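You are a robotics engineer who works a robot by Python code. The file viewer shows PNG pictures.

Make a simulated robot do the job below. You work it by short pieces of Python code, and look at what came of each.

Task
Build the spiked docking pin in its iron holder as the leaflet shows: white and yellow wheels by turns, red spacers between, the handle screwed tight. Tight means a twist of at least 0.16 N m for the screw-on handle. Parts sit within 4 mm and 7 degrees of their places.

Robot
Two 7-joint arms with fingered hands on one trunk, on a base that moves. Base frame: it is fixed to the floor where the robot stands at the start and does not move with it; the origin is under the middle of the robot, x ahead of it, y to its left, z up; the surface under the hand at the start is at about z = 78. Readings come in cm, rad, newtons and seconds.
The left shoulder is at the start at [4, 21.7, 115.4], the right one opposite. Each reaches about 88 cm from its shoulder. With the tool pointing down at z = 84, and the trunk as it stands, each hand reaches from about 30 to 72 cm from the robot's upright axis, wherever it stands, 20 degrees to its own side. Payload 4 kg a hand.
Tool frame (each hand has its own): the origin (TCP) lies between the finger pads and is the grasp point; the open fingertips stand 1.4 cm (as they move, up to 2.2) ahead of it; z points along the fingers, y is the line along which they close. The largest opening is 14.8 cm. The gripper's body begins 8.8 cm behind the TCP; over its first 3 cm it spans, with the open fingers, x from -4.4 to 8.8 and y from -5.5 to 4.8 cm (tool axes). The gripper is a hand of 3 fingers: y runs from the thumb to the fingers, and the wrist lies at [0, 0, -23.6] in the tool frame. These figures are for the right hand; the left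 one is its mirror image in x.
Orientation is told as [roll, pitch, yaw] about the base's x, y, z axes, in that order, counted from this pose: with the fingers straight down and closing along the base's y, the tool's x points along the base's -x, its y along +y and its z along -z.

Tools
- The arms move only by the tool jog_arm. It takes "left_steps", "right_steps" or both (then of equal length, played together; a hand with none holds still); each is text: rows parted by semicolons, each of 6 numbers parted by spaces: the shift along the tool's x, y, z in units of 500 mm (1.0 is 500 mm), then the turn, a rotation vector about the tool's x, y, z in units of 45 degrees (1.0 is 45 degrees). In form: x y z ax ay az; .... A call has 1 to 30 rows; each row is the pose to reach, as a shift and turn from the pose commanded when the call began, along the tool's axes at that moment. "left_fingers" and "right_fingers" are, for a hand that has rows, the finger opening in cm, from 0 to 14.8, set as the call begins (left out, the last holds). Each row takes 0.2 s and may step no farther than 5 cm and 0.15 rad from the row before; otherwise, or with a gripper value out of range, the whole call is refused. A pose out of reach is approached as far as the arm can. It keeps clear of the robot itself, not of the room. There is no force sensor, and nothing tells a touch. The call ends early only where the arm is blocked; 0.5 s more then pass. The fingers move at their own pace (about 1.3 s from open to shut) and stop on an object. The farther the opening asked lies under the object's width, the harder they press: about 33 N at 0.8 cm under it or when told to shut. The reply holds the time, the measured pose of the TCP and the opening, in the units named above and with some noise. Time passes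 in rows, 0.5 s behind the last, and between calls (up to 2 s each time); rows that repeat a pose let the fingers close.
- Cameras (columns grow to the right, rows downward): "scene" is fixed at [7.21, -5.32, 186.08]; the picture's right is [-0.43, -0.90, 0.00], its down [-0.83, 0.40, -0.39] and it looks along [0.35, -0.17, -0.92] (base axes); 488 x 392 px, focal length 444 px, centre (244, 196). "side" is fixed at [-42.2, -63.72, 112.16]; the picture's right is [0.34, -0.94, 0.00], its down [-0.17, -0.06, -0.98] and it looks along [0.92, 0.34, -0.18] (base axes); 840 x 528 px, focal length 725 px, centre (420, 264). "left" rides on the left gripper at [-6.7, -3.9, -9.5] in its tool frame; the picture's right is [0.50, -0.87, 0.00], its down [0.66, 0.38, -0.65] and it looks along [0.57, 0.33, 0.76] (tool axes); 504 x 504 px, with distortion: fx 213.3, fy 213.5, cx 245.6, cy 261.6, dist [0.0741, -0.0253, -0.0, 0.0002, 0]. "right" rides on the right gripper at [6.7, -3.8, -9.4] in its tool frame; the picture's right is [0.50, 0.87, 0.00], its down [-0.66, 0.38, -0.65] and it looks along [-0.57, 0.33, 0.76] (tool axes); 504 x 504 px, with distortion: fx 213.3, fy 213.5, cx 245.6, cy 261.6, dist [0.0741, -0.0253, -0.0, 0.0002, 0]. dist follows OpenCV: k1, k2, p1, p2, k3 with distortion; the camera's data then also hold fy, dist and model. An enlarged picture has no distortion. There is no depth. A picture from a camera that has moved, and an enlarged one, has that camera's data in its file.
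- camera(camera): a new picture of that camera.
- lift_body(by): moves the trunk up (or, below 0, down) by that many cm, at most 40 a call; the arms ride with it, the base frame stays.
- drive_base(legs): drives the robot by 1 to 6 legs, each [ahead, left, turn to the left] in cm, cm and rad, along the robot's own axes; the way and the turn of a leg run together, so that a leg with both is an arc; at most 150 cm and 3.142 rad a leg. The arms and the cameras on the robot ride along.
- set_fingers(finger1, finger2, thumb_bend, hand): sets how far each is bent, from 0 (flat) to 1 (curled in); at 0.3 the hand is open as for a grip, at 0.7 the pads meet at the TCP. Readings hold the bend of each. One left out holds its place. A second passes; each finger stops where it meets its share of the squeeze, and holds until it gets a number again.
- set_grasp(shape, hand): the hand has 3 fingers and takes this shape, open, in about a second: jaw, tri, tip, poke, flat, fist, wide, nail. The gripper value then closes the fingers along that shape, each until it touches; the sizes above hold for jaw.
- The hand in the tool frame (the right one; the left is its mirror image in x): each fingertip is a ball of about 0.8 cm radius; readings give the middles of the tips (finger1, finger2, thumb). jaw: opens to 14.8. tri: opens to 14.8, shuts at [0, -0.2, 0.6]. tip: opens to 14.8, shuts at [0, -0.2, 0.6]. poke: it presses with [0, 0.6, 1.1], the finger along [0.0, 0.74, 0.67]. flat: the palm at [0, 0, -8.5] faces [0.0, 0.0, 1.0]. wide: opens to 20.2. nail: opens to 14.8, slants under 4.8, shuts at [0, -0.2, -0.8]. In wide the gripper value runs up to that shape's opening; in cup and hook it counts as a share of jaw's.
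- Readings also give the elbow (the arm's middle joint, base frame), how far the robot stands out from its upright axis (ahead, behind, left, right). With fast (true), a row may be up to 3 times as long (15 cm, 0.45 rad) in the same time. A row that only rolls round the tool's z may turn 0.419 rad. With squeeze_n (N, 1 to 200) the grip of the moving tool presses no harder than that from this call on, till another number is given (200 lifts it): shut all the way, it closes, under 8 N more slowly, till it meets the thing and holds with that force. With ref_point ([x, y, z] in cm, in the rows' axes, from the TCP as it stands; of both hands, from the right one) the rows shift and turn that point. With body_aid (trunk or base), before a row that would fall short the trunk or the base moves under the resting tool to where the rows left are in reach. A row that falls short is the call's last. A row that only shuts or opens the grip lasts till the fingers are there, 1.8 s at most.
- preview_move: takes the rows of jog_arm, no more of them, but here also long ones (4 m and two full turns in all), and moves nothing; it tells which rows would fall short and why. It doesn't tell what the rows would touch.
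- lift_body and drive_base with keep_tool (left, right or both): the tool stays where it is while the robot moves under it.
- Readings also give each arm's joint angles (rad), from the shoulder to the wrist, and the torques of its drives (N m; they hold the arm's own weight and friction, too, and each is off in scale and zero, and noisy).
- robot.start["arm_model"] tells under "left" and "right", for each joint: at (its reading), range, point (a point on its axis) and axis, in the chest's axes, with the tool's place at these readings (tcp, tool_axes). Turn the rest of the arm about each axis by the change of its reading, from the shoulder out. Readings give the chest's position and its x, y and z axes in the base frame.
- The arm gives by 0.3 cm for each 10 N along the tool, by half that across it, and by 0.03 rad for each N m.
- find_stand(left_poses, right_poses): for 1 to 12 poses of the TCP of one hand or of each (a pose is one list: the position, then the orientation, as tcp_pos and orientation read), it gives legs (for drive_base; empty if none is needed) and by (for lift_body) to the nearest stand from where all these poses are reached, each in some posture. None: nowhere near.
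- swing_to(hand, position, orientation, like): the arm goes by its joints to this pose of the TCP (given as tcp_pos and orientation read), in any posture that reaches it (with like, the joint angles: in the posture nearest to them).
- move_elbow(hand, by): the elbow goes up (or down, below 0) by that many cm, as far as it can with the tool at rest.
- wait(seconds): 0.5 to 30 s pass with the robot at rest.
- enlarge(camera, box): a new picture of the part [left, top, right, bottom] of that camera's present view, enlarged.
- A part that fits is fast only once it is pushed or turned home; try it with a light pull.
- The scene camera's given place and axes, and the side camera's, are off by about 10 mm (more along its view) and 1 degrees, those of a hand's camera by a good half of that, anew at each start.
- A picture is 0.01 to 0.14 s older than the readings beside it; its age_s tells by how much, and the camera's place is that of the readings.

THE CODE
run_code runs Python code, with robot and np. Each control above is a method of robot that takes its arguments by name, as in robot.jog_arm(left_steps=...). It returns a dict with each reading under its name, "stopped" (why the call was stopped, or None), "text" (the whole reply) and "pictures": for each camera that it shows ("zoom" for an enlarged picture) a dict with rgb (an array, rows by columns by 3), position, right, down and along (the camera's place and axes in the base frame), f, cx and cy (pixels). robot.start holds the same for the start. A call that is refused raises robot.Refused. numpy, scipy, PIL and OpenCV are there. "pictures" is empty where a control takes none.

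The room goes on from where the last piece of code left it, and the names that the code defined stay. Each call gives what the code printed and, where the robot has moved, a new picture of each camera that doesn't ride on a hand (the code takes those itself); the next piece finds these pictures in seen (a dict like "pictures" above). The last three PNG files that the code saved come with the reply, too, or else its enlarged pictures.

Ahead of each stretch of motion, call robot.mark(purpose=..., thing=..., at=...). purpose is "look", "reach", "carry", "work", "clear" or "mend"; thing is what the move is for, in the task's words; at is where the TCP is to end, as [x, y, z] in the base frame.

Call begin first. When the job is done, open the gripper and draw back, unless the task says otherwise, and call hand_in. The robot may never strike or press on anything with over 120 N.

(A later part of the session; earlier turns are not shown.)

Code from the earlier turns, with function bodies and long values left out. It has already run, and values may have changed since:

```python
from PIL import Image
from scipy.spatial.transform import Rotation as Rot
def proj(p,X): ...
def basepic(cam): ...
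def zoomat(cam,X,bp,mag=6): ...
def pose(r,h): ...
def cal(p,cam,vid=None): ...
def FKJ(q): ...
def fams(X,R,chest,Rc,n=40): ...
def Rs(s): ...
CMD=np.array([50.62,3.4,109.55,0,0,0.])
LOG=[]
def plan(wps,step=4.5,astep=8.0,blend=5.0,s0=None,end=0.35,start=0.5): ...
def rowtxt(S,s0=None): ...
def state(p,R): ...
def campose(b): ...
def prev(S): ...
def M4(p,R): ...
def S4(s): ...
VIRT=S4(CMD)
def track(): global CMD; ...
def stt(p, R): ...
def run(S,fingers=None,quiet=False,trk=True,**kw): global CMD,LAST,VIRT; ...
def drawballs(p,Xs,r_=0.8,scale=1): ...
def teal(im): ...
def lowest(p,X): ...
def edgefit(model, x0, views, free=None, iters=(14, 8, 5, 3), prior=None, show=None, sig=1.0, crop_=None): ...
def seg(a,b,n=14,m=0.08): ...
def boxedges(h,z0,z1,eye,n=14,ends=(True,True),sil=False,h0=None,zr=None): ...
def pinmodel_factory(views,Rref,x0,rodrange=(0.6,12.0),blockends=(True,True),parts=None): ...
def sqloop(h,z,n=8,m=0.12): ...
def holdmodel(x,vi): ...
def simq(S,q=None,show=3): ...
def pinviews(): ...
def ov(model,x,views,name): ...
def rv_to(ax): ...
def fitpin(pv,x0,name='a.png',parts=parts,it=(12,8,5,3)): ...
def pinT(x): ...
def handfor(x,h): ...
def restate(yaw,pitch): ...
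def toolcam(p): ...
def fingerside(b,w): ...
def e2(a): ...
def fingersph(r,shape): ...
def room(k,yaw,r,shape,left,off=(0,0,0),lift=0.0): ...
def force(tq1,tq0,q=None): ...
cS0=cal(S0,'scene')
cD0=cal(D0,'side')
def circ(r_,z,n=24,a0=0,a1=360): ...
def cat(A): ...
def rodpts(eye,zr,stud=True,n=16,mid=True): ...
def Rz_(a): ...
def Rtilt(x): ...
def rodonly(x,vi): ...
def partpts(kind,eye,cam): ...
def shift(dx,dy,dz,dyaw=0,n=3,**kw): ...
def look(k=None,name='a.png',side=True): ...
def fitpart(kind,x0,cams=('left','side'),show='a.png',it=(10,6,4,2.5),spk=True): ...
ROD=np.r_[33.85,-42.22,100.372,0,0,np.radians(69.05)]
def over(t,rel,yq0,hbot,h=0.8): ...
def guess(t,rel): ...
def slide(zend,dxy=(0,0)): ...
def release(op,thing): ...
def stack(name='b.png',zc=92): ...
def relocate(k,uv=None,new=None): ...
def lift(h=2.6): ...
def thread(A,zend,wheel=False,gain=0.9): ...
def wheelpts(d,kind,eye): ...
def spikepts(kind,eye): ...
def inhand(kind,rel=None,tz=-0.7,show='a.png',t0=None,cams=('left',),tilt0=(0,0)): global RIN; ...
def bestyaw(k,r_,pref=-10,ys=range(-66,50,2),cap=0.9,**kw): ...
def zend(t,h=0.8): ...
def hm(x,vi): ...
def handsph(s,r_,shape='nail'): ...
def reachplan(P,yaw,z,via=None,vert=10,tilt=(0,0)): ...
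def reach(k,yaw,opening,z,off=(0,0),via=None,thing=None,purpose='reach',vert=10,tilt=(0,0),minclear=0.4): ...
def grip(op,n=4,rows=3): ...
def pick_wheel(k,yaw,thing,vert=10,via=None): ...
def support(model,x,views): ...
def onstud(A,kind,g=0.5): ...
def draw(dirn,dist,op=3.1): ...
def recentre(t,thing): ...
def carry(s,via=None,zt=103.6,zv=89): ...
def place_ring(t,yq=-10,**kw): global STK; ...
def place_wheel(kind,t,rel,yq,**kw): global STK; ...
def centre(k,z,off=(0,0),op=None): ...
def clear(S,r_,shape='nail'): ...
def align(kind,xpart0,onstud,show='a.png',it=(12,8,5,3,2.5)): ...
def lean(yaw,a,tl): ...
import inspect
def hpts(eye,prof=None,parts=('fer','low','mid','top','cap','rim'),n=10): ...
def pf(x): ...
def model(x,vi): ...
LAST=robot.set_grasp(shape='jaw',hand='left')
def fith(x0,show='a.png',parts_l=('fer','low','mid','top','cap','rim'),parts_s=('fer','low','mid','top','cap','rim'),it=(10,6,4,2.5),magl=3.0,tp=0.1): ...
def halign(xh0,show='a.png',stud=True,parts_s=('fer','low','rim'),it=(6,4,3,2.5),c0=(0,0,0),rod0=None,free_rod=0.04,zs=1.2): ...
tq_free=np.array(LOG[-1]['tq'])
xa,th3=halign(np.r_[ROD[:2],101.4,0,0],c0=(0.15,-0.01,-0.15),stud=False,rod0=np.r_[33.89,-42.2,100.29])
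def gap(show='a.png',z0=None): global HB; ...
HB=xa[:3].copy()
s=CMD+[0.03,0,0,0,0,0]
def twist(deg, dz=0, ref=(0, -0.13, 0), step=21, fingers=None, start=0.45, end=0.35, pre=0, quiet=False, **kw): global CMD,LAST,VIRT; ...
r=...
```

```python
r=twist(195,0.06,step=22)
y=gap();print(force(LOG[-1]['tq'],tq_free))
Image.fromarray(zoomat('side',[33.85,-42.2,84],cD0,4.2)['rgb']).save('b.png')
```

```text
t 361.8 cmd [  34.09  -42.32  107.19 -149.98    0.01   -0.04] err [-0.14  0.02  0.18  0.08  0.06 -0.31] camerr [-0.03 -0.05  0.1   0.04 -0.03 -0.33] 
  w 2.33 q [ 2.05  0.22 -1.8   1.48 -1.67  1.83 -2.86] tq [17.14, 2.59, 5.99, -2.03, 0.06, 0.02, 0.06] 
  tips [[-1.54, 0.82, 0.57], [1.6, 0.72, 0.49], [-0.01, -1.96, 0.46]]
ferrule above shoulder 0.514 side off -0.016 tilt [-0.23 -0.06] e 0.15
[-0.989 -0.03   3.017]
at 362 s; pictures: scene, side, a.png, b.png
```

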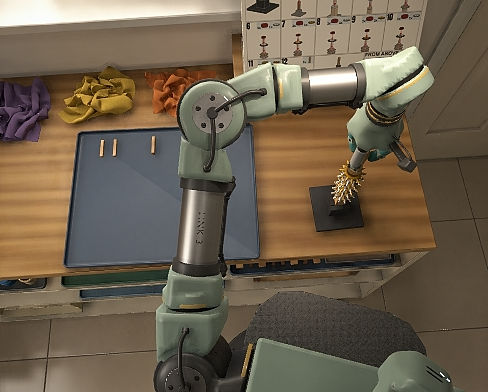

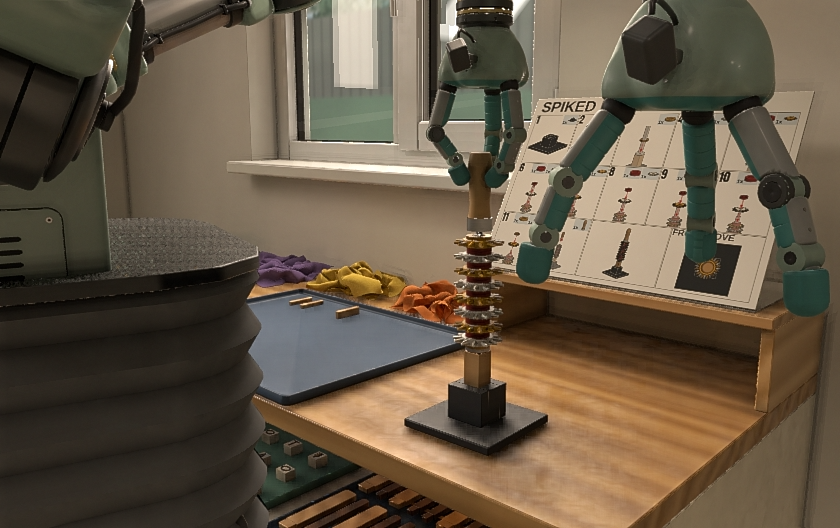

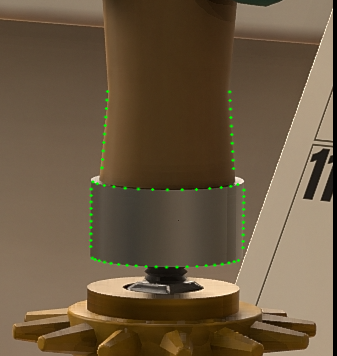

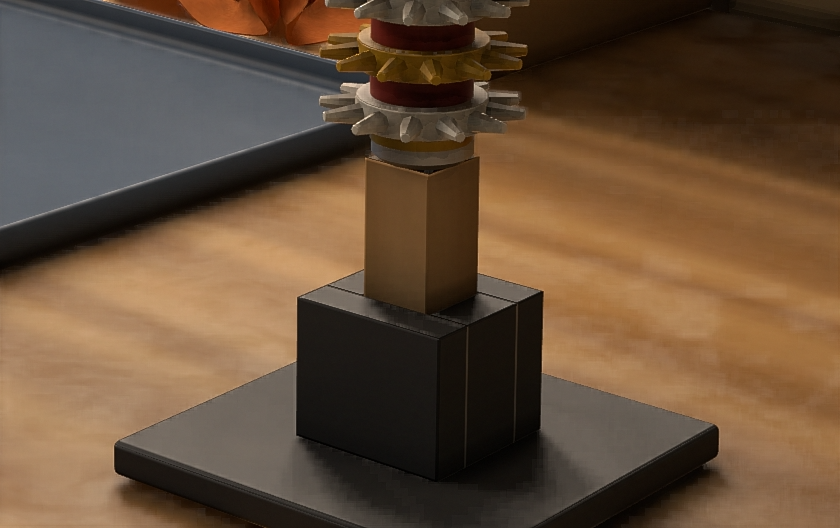

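```python
def back(deg,op=4.0):
    return twist(-deg,0,step=23.5,fingers=op,pre=1,start=0.5,end=0.45,quiet=True)
r=back(330);print(CMD.round(2),r['left_gripper_width'],np.round(r['left_joint angles'],2),r['left_joint torques'],LOG[-1]['dc'].round(2));y=gap('b.png')
assert y[2]-ROD[2]<0.55
r=twist(328,0.115,step=23,fingers=0,pre=1,squeeze_n=10);y=gap()
```

```text
[ 34.02 -42.34 107.19 180.02   0.03  -0.03] 4.1 [ 1.8   0.23 -1.4   1.48 -2.18  2.27  2.77] [18.3, 1.34, 7.75, -0.92, -0.04, 0.06, 0.03] [-0.09 -0.21  0.02  0.11  0.12  0.41]
ferrule above shoulder 0.513 side off -0.002 tilt [-0.14 -0.04] e 0.15
t 371.1 cmd [  34.09  -42.32  107.08 -147.98    0.01   -0.04] err [ 0.11  0.02 -0.13  0.24  0.03  0.15] camerr [-0.03  0.07 -0.17  0.28  0.07  0.14] 
  w 2.33 q [ 2.05  0.22 -1.81  1.48 -1.66  1.82 -2.82] tq [19.58, 1.91, 7.42, -3.29, -0.01, 0.13, -0.03] 
  tips [[-1.49, 0.84, 0.6], [1.54, 0.89, 0.43], [0.05, -1.98, 0.52]]
ferrule above shoulder 0.429 side off -0.019 tilt [-0.29 -0.08] e 0.18
at 371 s; pictures: scene, side, b.png, a.png
```

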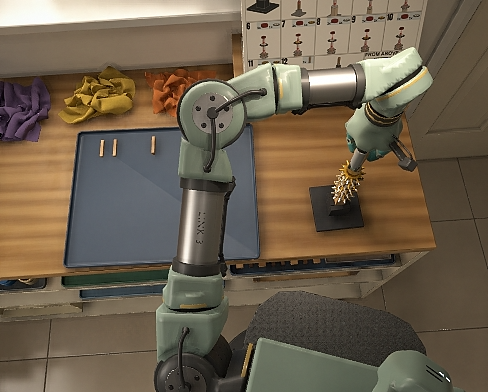

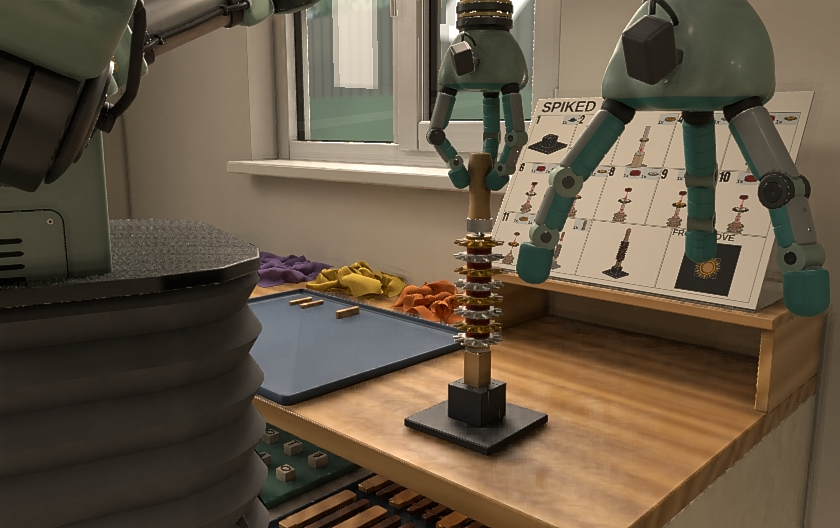

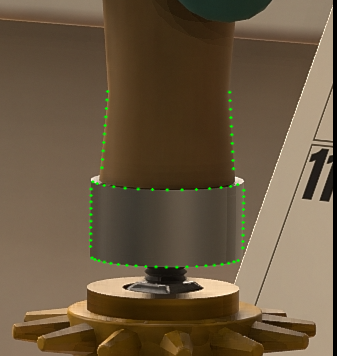

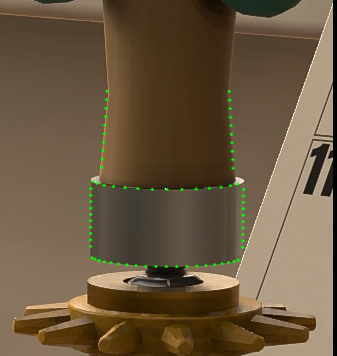

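```python
WZ=np.r_[33.89,-42.22,100.29]
def gap(show='a.png',dz0=0):
    global HB,WZ
    v=cal(zoomat('side',np.r_[ROD[:2],101.3],cD0,6),'side');C=np.r_[ROD[:2],HB[2]+dz0];eye=v['position']-C;az=np.degrees(np.arctan2(eye[1],eye[0]))
    P,T=hpts(eye,parts=('fer','low','rim'))
    fl=lambda r_,z0,z1,n:[seg(e2(az+a)*r_+[0,0,z0],e2(az+a)*r_+[0,0,z1],n) for a in(89,-89)]
    P2,T2=cat(fl(1.4,-1.95,-1.5,8)+fl(1.4,-0.35,0,6)+[circ(1.4,0,20,az-60,az+65),circ(1.4,-0.4,14,az-60,az+65),circ(1.4,-2.0,20,az-50,az+55)])
    def model(x,vi): R=Rtilt([x[3],x[4],0]);return np.vstack([P@R.T+x[:3],P2+x[5:8]]),np.vstack([T@R.T,T2])
    u=eye[:2]/np.linalg.norm(eye[:2]);pr=lambda x:np.r_[(x[:2]-ROD[:2])@u/0.003,(x[5:7]-ROD[:2])@u/0.003,(x[3]*u[1]-x[4]*u[0])/0.0005,x[3:5]/0.1];best=None
    for dz in(0,-0.1,0.1):
      for dw in(0,0.08):
        y,e=edgefit(model,np.r_[C+[0,0,dz],0,0,ROD[:2],100.29+dw],[v],iters=(5,3.5,2.5),prior=pr);s_=support(model,y,[v])
        if best is None or s_>best[0]: best=(s_,y)
    y,e=edgefit(model,best[1],[v],iters=(2.5,),prior=pr,show=show,crop_=70);HB=y[:3];WZ=y[5:8];w=np.array([-u[1],u[0]])
    print('ferrule z %.3f washer z %.3f gap %.3f | side off %.3f %.3f tilt'%(y[2],y[7],y[2]-y[7],(y[:2]-ROD[:2])@w,(y[5:7]-ROD[:2])@w),np.degrees(y[3:5]).round(2),'e %.2f'%e);return y[2]-y[7]
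g=gap();print(force(LOG[-1]['tq'],LOG[-3]['tq']))
```

```text
ferrule z 100.800 washer z 100.330 gap 0.470 | side off -0.018 -0.057 tilt [-0.3  -0.08] e 0.27
[-0.301 -0.287 -5.873]
at 371 s; pictures: a.png
```

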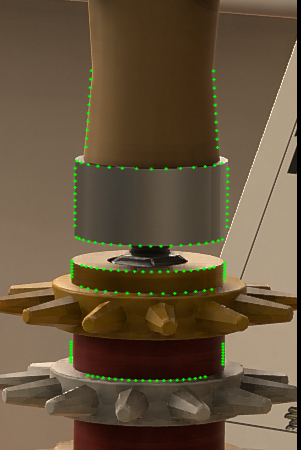

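```python
src=inspect.getsource(twist).replace("pre=0,quiet=False,","pre=0,quiet=False,dz0=0,").replace("'0 0 %.6f 0 0 %.6f'%(dz*a/50,deg*a/45) for a in f)","'0 0 %.6f 0 0 %.6f'%((dz*a+dz0*min(1,a*8))/50,deg*a/45) for a in f);dz=dz+dz0")
exec(src)
def back(deg,op=4.0,up=0):
    return twist(-deg,-up,step=23.5,fingers=op,pre=1,start=0.5,end=0.45,quiet=True)
for i in range(2):
    r=back(328,up=0.14 if i else 0);print(CMD.round(2),r['left_gripper_width'],r['left_joint torques'],LOG[-1]['dc'].round(2));g0=gap(None)
    r=twist(328,0.115,dz0=0.14,step=23,fingers=0,pre=1,squeeze_n=10);g=gap(dz0=-0.1);print('force',force(LOG[-1]['tq'],tq_free))
    if g0-g<0.08 or abs(r['left_joint torques'][6])>0.15: break
```

```text
[ 34.02 -42.34 107.08 180.02   0.03  -0.03] 3.94 [17.9, 1.08, 7.76, -1.4, -0.02, 0.07, -0.02] [-0.03 -0.16 -0.1   0.31  0.03  0.06]
ferrule z 100.771 washer z 100.302 gap 0.470 | side off -0.002 -0.015 tilt [-0.28 -0.08] e 0.33
t 380.7 cmd [  34.09  -42.32  106.82 -147.98    0.01   -0.04] err [-0.05 -0.06  0.01  0.13  0.09  0.1 ] camerr [ 0.   -0.06  0.11  0.06  0.11 -0.02] 
  w 2.24 q [ 2.05  0.22 -1.8   1.49 -1.66  1.81 -2.81] tq [17.82, 1.81, 7.0, -2.98, 0.02, 0.0, 0.02] 
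  tips [[-1.61, 0.86, 0.62], [1.6, 0.95, 0.51], [0.04, -1.79, 0.57]]
ferrule z 100.671 washer z 100.313 gap 0.359 | side off -0.008 0.081 tilt [1.74 0.48] e 0.51
force [-0.932  0.422  0.166]
[ 34.02 -42.34 106.96 180.02   0.03  -0.03] 3.97 [18.58, 2.24, 7.84, -0.58, 0.13, 0.16, 0.0] [ 0.07 -0.1   0.1   0.16  0.11  0.08]
ferrule z 100.658 washer z 100.307 gap 0.352 | side off -0.017 -0.030 tilt [-0.21 -0.06] e 0.33
t 390.5 cmd [  34.09  -42.32  106.71 -147.98    0.01   -0.04] err [ 0.05 -0.01  0.04  0.01 -0.05 -0.19] camerr [-0.14 -0.06  0.24  0.03 -0.13 -0.06] 
  w 2.15 q [ 2.05  0.22 -1.81  1.49 -1.66  1.8  -2.81] tq [18.36, 1.5, 6.74, -2.6, -0.02, 0.12, 0.07] 
  tips [[-1.62, 0.85, 0.63], [1.58, 0.9, 0.58], [0.02, -1.93, 0.6]]
ferrule z 100.560 washer z 100.326 gap 0.234 | side off 0.078 0.059 tilt [0.04 0.01] e 0.28
force [-1.172 -0.236  0.195]
at 391 s; pictures: scene, side, a.png
```

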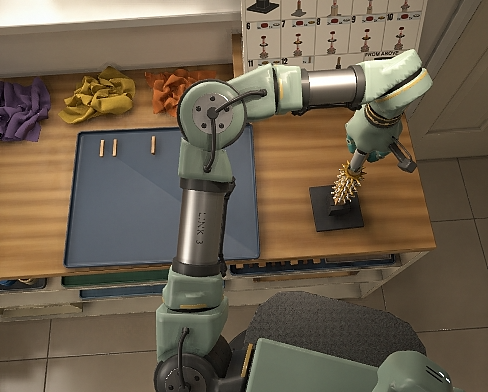

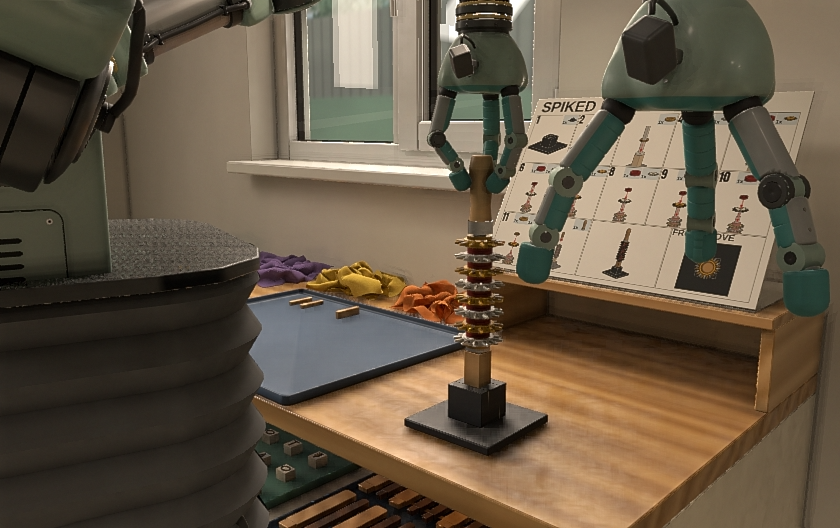

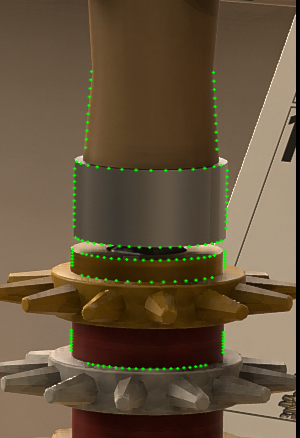

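```python
r=back(328,up=0.14);print(CMD.round(2),r['left_gripper_width'],r['left_joint torques'],LOG[-1]['dc'].round(2));g0=gap(None)
r=twist(328,0.115,dz0=0.16,step=23,fingers=0,pre=1,squeeze_n=10);g=gap(dz0=-0.1);print('force',force(LOG[-1]['tq'],tq_free))
zz=zoomat('side',[33.85,-42.2,84],cD0,4.2);Image.fromarray(zz['rgb']).save('b.png');HOLD0=zz
print(np.round([l['tq'][6] for l in LOG[-40:]],2), np.mean([l['tq'][6] for l in LOG[-100:]]),np.std([l['tq'][6] for l in LOG[-100:]]))
```

```text
[ 34.02 -42.34 106.85 180.02   0.03  -0.03] 3.86 [18.9, 1.22, 8.04, -1.13, -0.01, 0.1, 0.05] [-0.05  0.07 -0.    0.2   0.13  0.29]
ferrule z 100.542 washer z 100.308 gap 0.234 | side off -0.007 -0.011 tilt [-0.05 -0.01] e 0.34
t 400.1 cmd [  34.09  -42.32  106.57 -147.98    0.01   -0.04] err [ 0.19 -0.    0.21 -0.08  0.1  -0.19] camerr [ 0.22  0.06  0.25 -0.09 -0.07 -0.25] 
  w 0.29 q [ 2.05  0.22 -1.81  1.49 -1.66  1.81 -2.82] tq [17.21, 0.39, 7.41, -1.77, 1.01, -0.07, 0.08] 
  tips [[-0.59, 0.46, 0.58], [0.9, 0.47, 0.62], [-0.01, -0.87, 0.45]]
ferrule z 100.414 washer z 100.240 gap 0.174 | side off -0.020 -0.012 tilt [-2.74 -0.76] e 0.53
force [3.707 1.625 2.153]
[ 0.02  0.01  0.09  0.   -0.01 -0.05 -0.01  0.06  0.07  0.05  0.01 -0.02  0.02  0.06  0.06  0.06  0.02  0.08  0.01 -0.03  0.02  0.09  0.12  0.06  0.07  0.01
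  0.03  0.09  0.04  0.01 -0.03  0.06  0.03 -0.03 -0.02  0.02  0.    0.07  0.05  0.08] 0.025799999999999997 0.03967820560458852
at 400 s; pictures: scene, side, a.png, b.png
```

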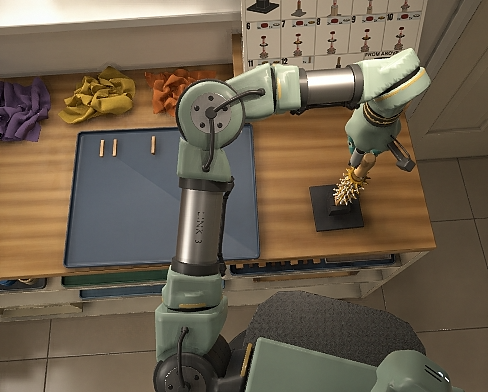

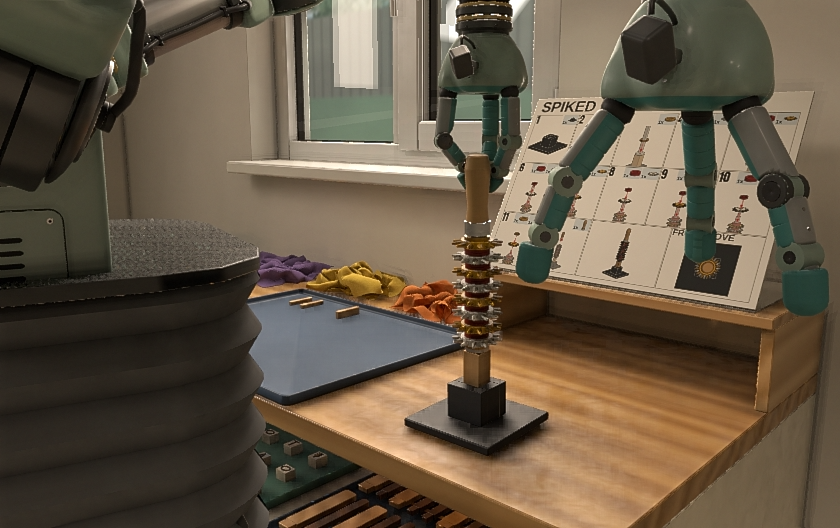

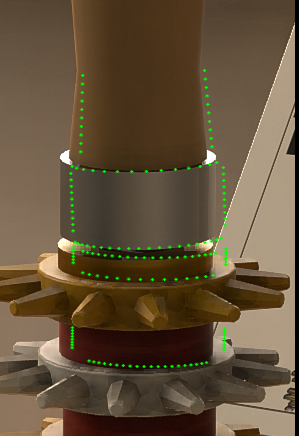

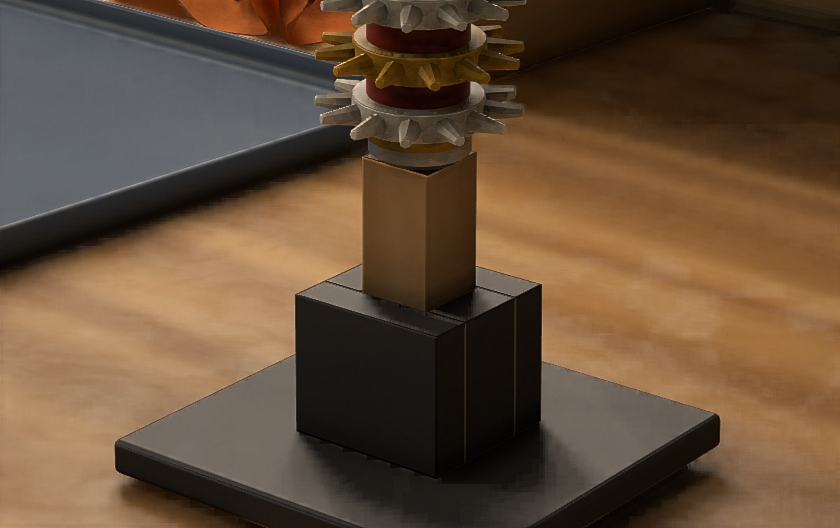

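```python
b=basepic('left');Image.fromarray(zoomat('left',CMD[:3]+[-1.5,0,-1],cal(b,'left'),1.8)['rgb']).save('a.png')
Image.fromarray(zoomat('side',[32,-42.3,104],cD0,6)['rgb']).save('b.png')
Image.fromarray(zoomat('scene',[33,-42.3,96],cS0,4)['rgb']).save('c.png')
xh,th,ah=fith(np.r_[32.3,-42.3,100.9,0,-0.07],show='d.png',parts_s=('fer','low','mid','rim','top','cap'),parts_l=('low','mid','rim','cap','top'),magl=2.0,it=(25,14,8,4,2.5))
a=Image.open('c.png');d=Image.open('d.png');o=Image.new('RGB',(a.width+d.width,max(a.height,d.height)));o.paste(a,(0,0));o.paste(d,(a.width,0));o.save('c.png')
import os;os.remove('d.png')
```

```text
bottom [ 32.43 -42.4  100.7 ] tilt [ 0.42 -3.9 ] cam [0.2  0.07 0.14] | in tool [-1.47 -0.84  5.98] axis [-3.51 -1.54] e 0.24
at 400 s; pictures: a.png, b.png, c.png
```

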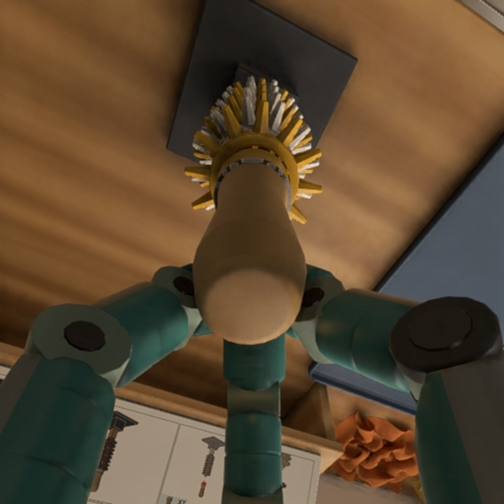

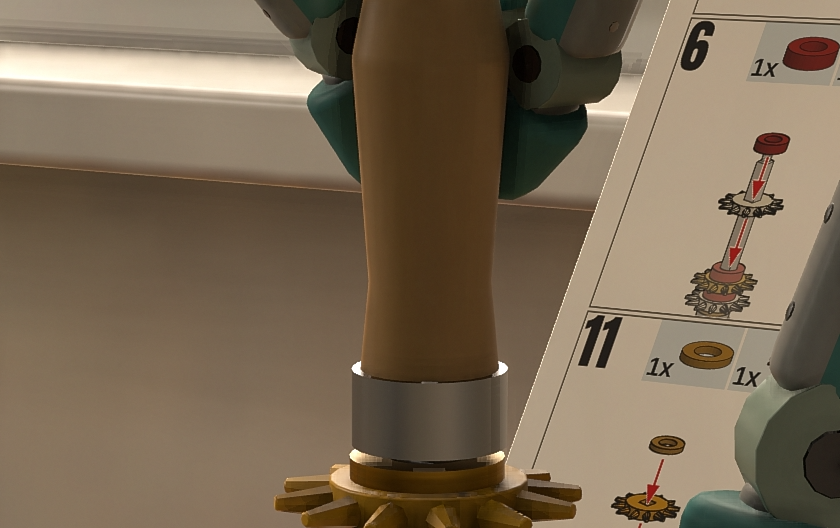

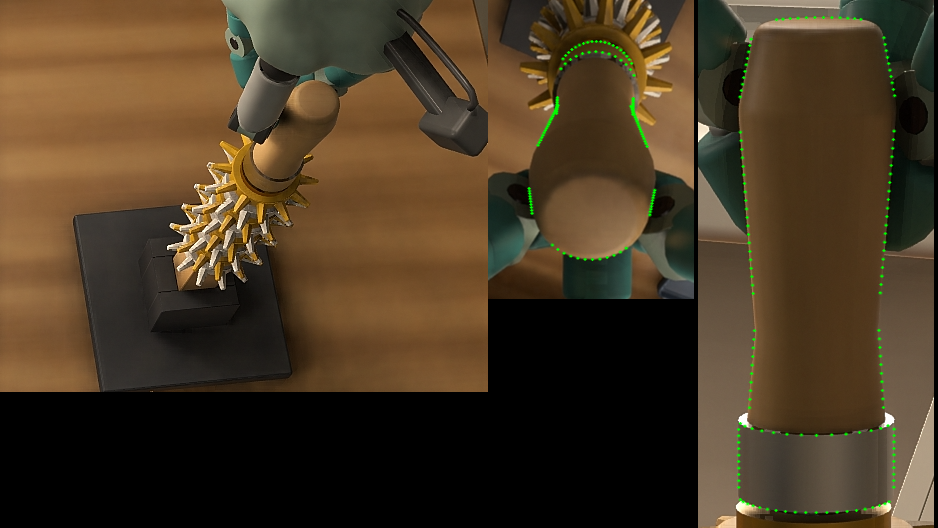

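```python
CEN=CMD.copy()
robot.mark(purpose='mend',thing='handle',at=[float(CMD[0]+2.35),float(CMD[1]+0.15),float(CMD[2])])
r=run([CEN+np.array([2.35,0.15,-0.1,0,0,0])*a for a in(0.15,0.38,0.6,0.76,0.89,1.0)],trk=False);print(force(LOG[-1]['tq'],tq_free))
xh,th,ah=fith(np.r_[33.89,-42.23,100.45,0,0],show='a.png',parts_s=('fer','low','mid','rim','top','cap'),parts_l=('low','mid','rim','cap','top'),magl=2.0,it=(16,10,6,4,2.5))
HB=np.r_[33.89,-42.23,100.45];g=gap('b.png')
zz=zoomat('side',[33.85,-42.2,84],cD0,4.2);Image.fromarray(zz['rgb']).save('c.png')
```

```text
t 401.9 cmd [  36.44  -42.17  106.47 -147.98    0.01   -0.04] err [-0.06  0.06  0.04  0.16  0.04 -0.02] camerr [-0.13  0.08 -0.    0.04  0.08  0.02] 
  w 0.01 q [ 2.04  0.24 -1.83  1.45 -1.67  1.81 -2.88] chest z 115.12
[-1.095  0.29   1.058]
bottom [ 33.83 -42.28 100.51] tilt [ 0.04 -0.16] cam [0.18 0.13 0.05] | in tool [-1.98 -1.17  5.91] axis [-0.2  -0.08] e 0.22
ferrule z 100.503 washer z 100.308 gap 0.195 | side off 0.028 0.000 tilt [0.01 0.  ] e 0.33
at 402 s; pictures: scene, side, a.png, b.png, c.png
```

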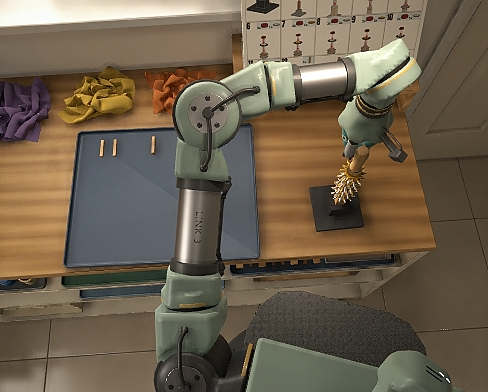

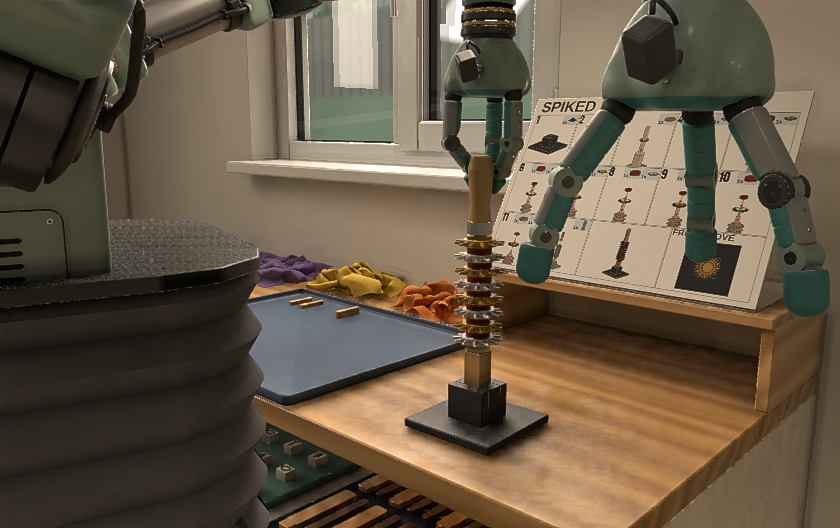

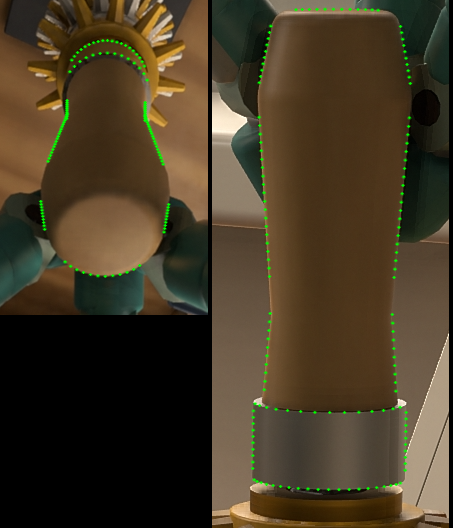

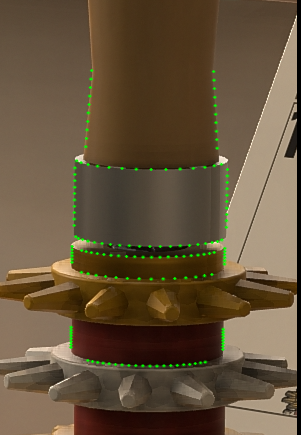

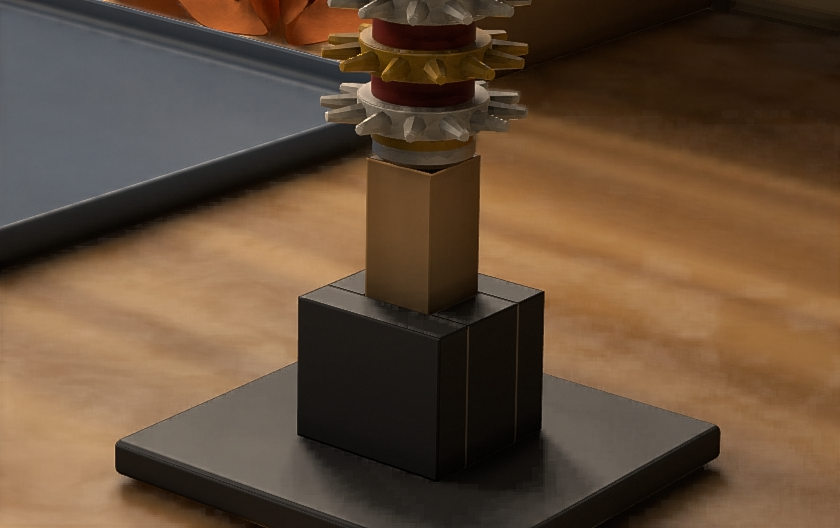

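```python
tg=CEN+[0,-0.04,0.2,0,0,0];s0=CMD.copy()
robot.mark(purpose='mend',thing='handle',at=[float(v) for v in tg[:3]])
r=run([s0]+[s0+(tg-s0)*a for a in(0.3,0.75,1.0)],fingers=5.6,squeeze_n=200,trk=False);print(r['left_fingertips'])
xh,th,ah=fith(np.r_[33.86,-42.26,100.5,0,0],show='a.png',parts_s=('fer','low','rim','top','cap'),parts_l=('low','rim','cap','top'),magl=2.4,tp=0.01)
assert np.linalg.norm(th[:2]-[0.1,-0.16])<0.3
r=twist(-328,0,step=23.5,fingers=4.0,start=0.5,end=0.45)
xh,th,ah=fith(np.r_[33.86,-42.26,100.5,0,0],show='b.png',parts_s=('fer','low','rim','top','cap'),parts_l=('low','rim','cap','top'),magl=2.4,tp=0.01)
```

```text
t 403.9 cmd [  34.09  -42.36  106.77 -147.98    0.01   -0.04] err [-0.11 -0.01  0.04  0.06 -0.02 -0.02] camerr [-0.03  0.06 -0.02  0.13  0.04 -0.02] 
  w 5.56 q [ 2.05  0.22 -1.81  1.49 -1.66  1.81 -2.81] chest z 115.12
[[-3.11, 1.82, 0.63], [3.11, 1.78, 0.54], [-0.02, -3.65, 0.65]]
bottom [ 33.93 -42.23 100.45] tilt [-0.58  2.25] cam [ 0.01  0.07 -0.03] | in tool [-0.03 -0.17  6.34] axis [2.26 0.62] e 0.34
t 407.6 cmd [ 34.02 -42.38 106.77 180.02   0.03  -0.03] err [-0.01 -0.12  0.07  0.26  0.15  0.07] camerr [ 0.08 -0.01 -0.1   0.35  0.13  0.09] 
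  w 3.99 q [ 1.82  0.23 -1.45  1.48 -2.12  2.21  2.79] tq [18.58, 1.62, 7.51, -1.07, 0.02, 0.02, 0.01] 
  tips [[-2.48, 1.4, 0.61], [2.56, 1.41, 0.58], [-0.04, -2.81, 0.63]]
bottom [ 34.2  -42.16 100.43] tilt [-0.45  1.33] cam [-0.04 -0.1  -0.16] | in tool [ 0.08 -0.09  6.41] axis [ 1.23 -0.77] e 0.39
at 408 s; pictures: scene, side, a.png, b.png
```

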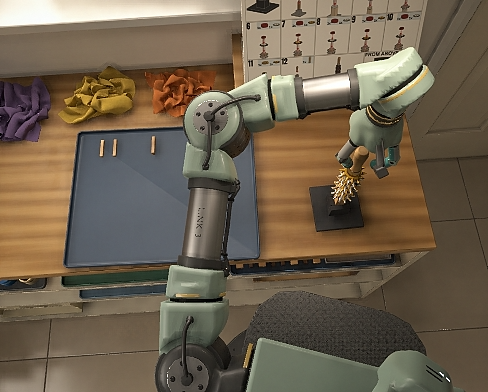

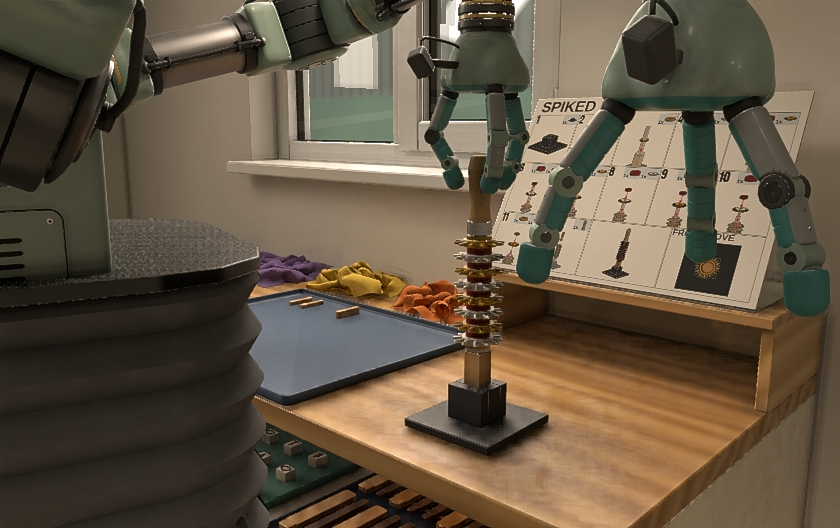

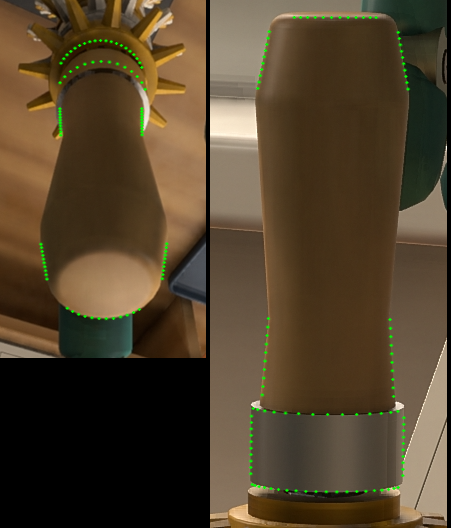

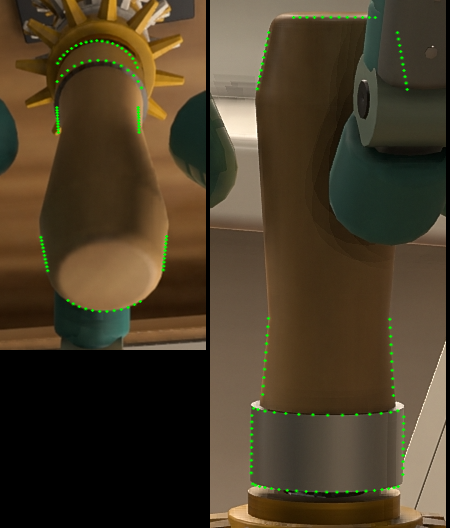

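```python
robot.mark(purpose='work',thing='handle',at=[33.95,-42.25,106.6])
r=twist(240,0.083,dz0=0.08,step=20,fingers=1.9,pre=1,squeeze_n=200);print('force',force(LOG[-1]['tq'],tq_free))
HB=np.r_[33.89,-42.23,100.42];g=gap('a.png')
Image.fromarray(zoomat('left',CMD[:3]+[0,0,-1],cal(basepic('left'),'left'),2.2)['rgb']).save('b.png')
```

```text
t 411.8 cmd [ 34.13 -42.18 106.61 -59.98  -0.04  -0.01] err [ 0.05  0.08  0.06  0.1   0.27 -0.13] camerr [ 0.17 -0.08 -0.01  0.19  0.2  -0.13] 
  w 1.94 q [ 2.02  0.23 -1.77  1.5  -1.71  1.84 -1.28] tq [18.37, 1.86, 7.71, -2.53, -0.09, 0.06, 0.08] 
  tips [[-1.74, 0.56, 0.65], [1.75, 0.93, 0.74], [-0.05, -1.84, 0.66]]
force [-1.122  0.132 -0.96 ]
ferrule z 100.548 washer z 100.366 gap 0.182 | side off -0.078 -0.042 tilt [-0.21 -0.06] e 0.22
at 412 s; pictures: scene, side, a.png, b.png
```

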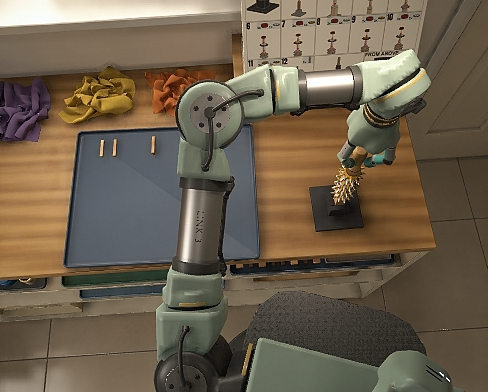

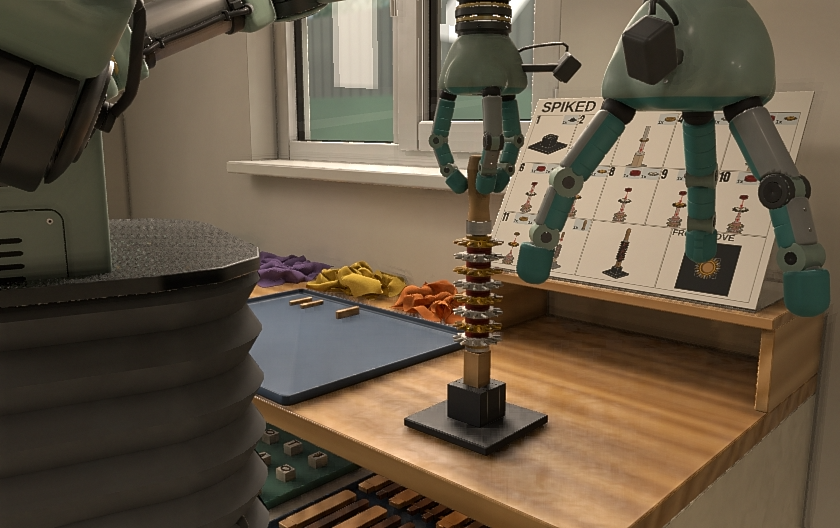

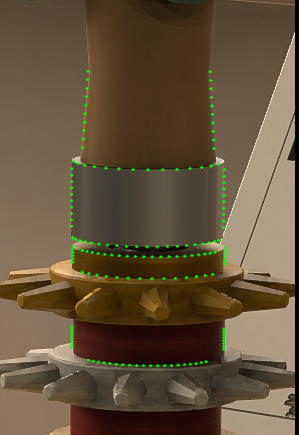

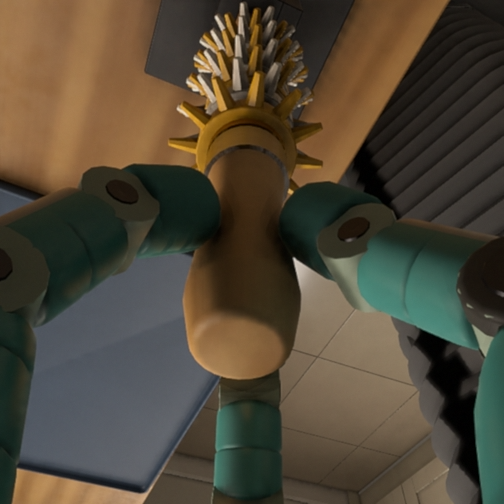

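```python
TQ0=np.mean([l['tq'][6] for l in LOG[-100:]])
def holderpic(name):
    zz=zoomat('side',[33.85,-42.2,84],cD0,4.2);Image.fromarray(zz['rgb']).save(name);return zz
h1=holderpic('b.png')
r=twist(12,0,dz0=0.1,step=8,fingers=1.5,pre=1,ref=(0,-0.05,0));print('force',force(LOG[-1]['tq'],tq_free),'twist',r['left_joint torques'][6]-TQ0)
g=gap('a.png');h2=holderpic('c.png')
```

```text
t 413.4 cmd [ 34.14 -42.19 106.51 -71.98  -0.04  -0.02] err [ 0.11  0.   -0.08  0.21  0.03  0.24] camerr [ 0.1  -0.1  -0.1   0.07  0.06  0.26] 
  w 1.91 q [ 2.03  0.23 -1.78  1.5  -1.7   1.83 -1.48] tq [17.91, 2.26, 7.03, -2.21, -0.06, -0.02, -0.11] 
  tips [[-1.43, 0.76, 0.57], [1.86, 0.6, 0.61], [0.01, -1.64, 0.54]]
force [-1.082  0.34   0.858] twist -0.1364
ferrule z 100.561 washer z 100.384 gap 0.177 | side off -0.134 -0.061 tilt [-0.27 -0.07] e 0.27
at 413 s; pictures: scene, side, b.png, a.png, c.png
```

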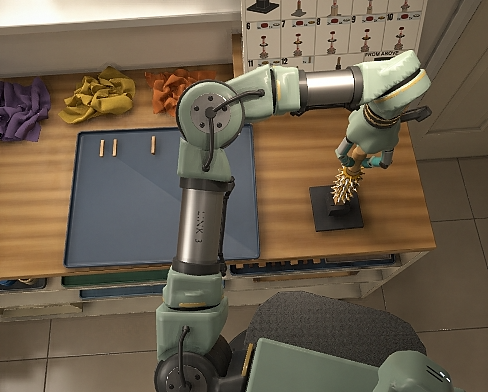

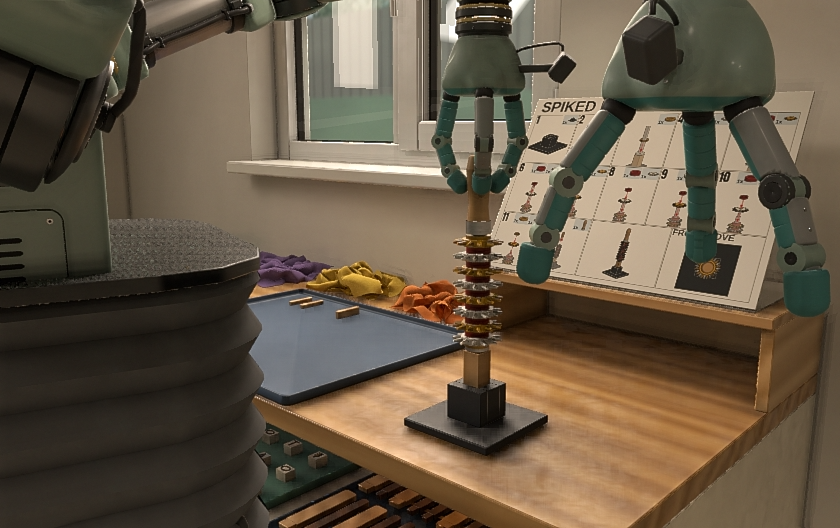

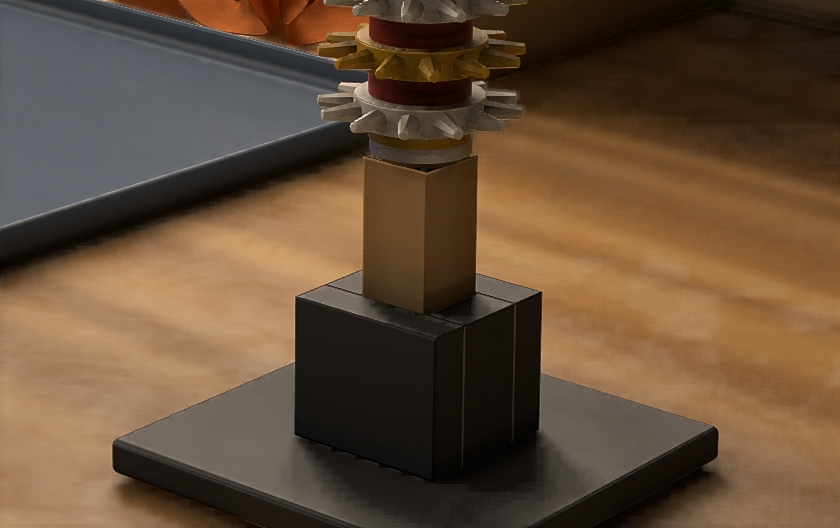

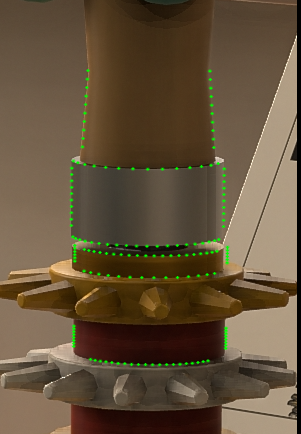

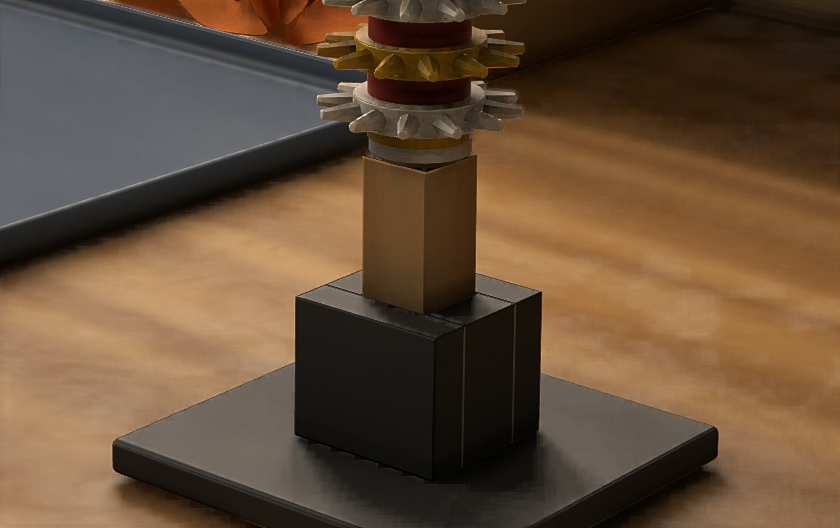

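```python
def tors(n=12):
    Rk=Rs(CMD);return np.mean([np.degrees(Rot.from_matrix(campose(basepic('left'))[1]@Rk.T).as_rotvec())[2] for _ in range(n)])
print('deflection before',tors())
r=twist(8,0,dz0=0.05,step=6,ref=(0,-0.05,0));print('force',force(LOG[-1]['tq'],tq_free),'twist',r['left_joint torques'][6]-TQ0,'deflection',tors())
g=gap('a.png');h2=holderpic('c.png')
Image.fromarray(zoomat('left',CMD[:3]+[0,0,-1],cal(basepic('left'),'left'),2.2)['rgb']).save('b.png')
```

```text
deflection before 0.26070244255036756
t 414.5 cmd [ 34.14 -42.2  106.46 -79.98  -0.04  -0.03] err [ 0.08  0.04 -0.04  0.31  0.08  0.51] camerr [-0.03 -0.06  0.14  0.43  0.08  0.41] 
  w 1.91 q [ 2.03  0.23 -1.78  1.5  -1.69  1.83 -1.62] tq [17.57, 2.48, 6.7, -2.31, -0.13, 0.11, -0.28] 
  tips [[-1.43, 0.76, 0.57], [1.86, 0.6, 0.61], [0.01, -1.64, 0.54]]
force [-1.682 -0.406  1.205] twist -0.3064 deflection 0.4113912415292231
ferrule z 100.561 washer z 100.383 gap 0.178 | side off -0.054 -0.063 tilt [-1.07 -0.3 ] e 0.29
at 415 s; pictures: scene, side, a.png, c.png, b.png
```

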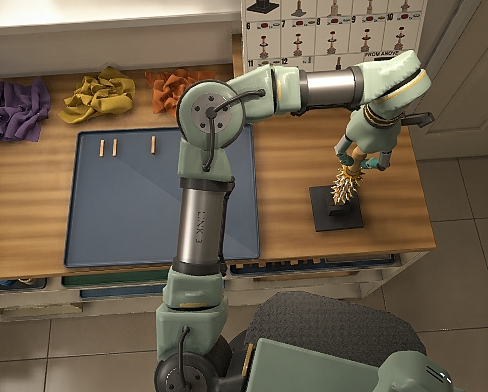

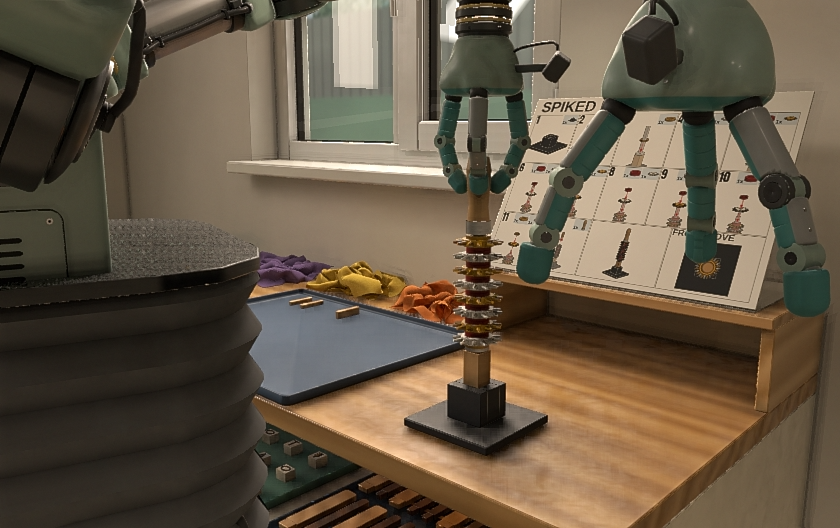

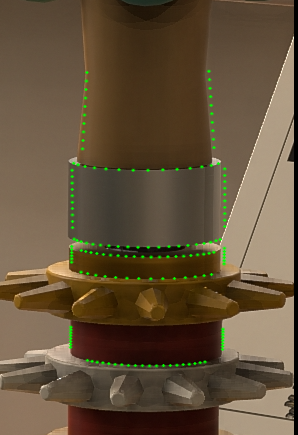

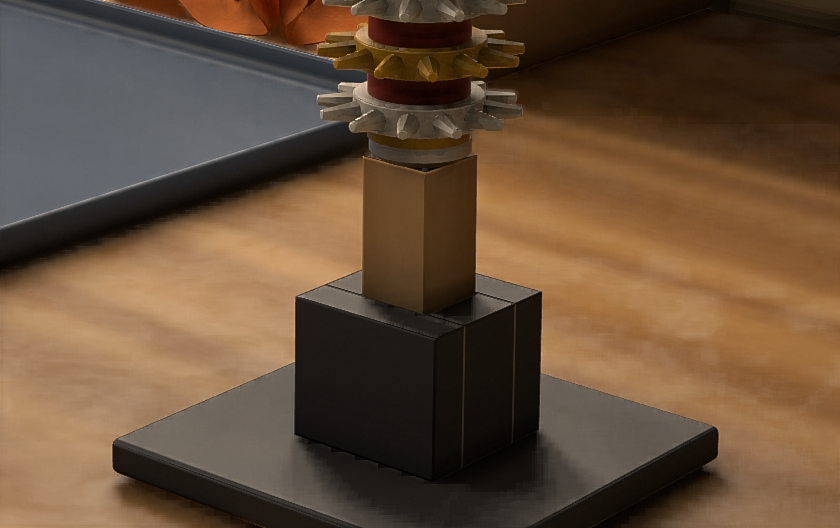

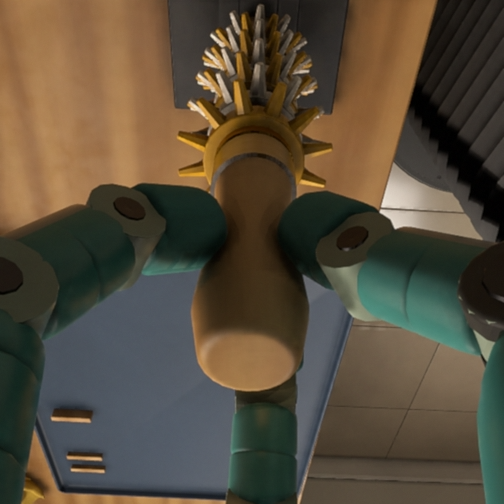

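```python
T=[LAST['left_joint torques'][6]]
for i in range(3):
    w=robot.wait(seconds=0.5);T.append(w['left_joint torques'][6])
print(T,np.mean(T)-TQ0,tors(),w['left_fingertips'])
z=cal(zoomat('side',np.r_[ROD[:2],100.6],cD0,6),'side');uv=proj(z,np.r_[ROD[:2],100.6]).astype(int)
Image.fromarray(z['rgb'][uv[1]-110:uv[1]+110,uv[0]-160:uv[0]+160]).resize((960,660),Image.LANCZOS).save('a.png')
```

```text
[-0.28, -0.23, 0.07, 0.13] -0.10389999999999999 0.023390124873861693 [[-1.37, -0.22, 0.26], [0.96, 0.57, 0.37], [-0.07, -0.88, 0.25]]
at 417 s; pictures: scene, side, a.png
```

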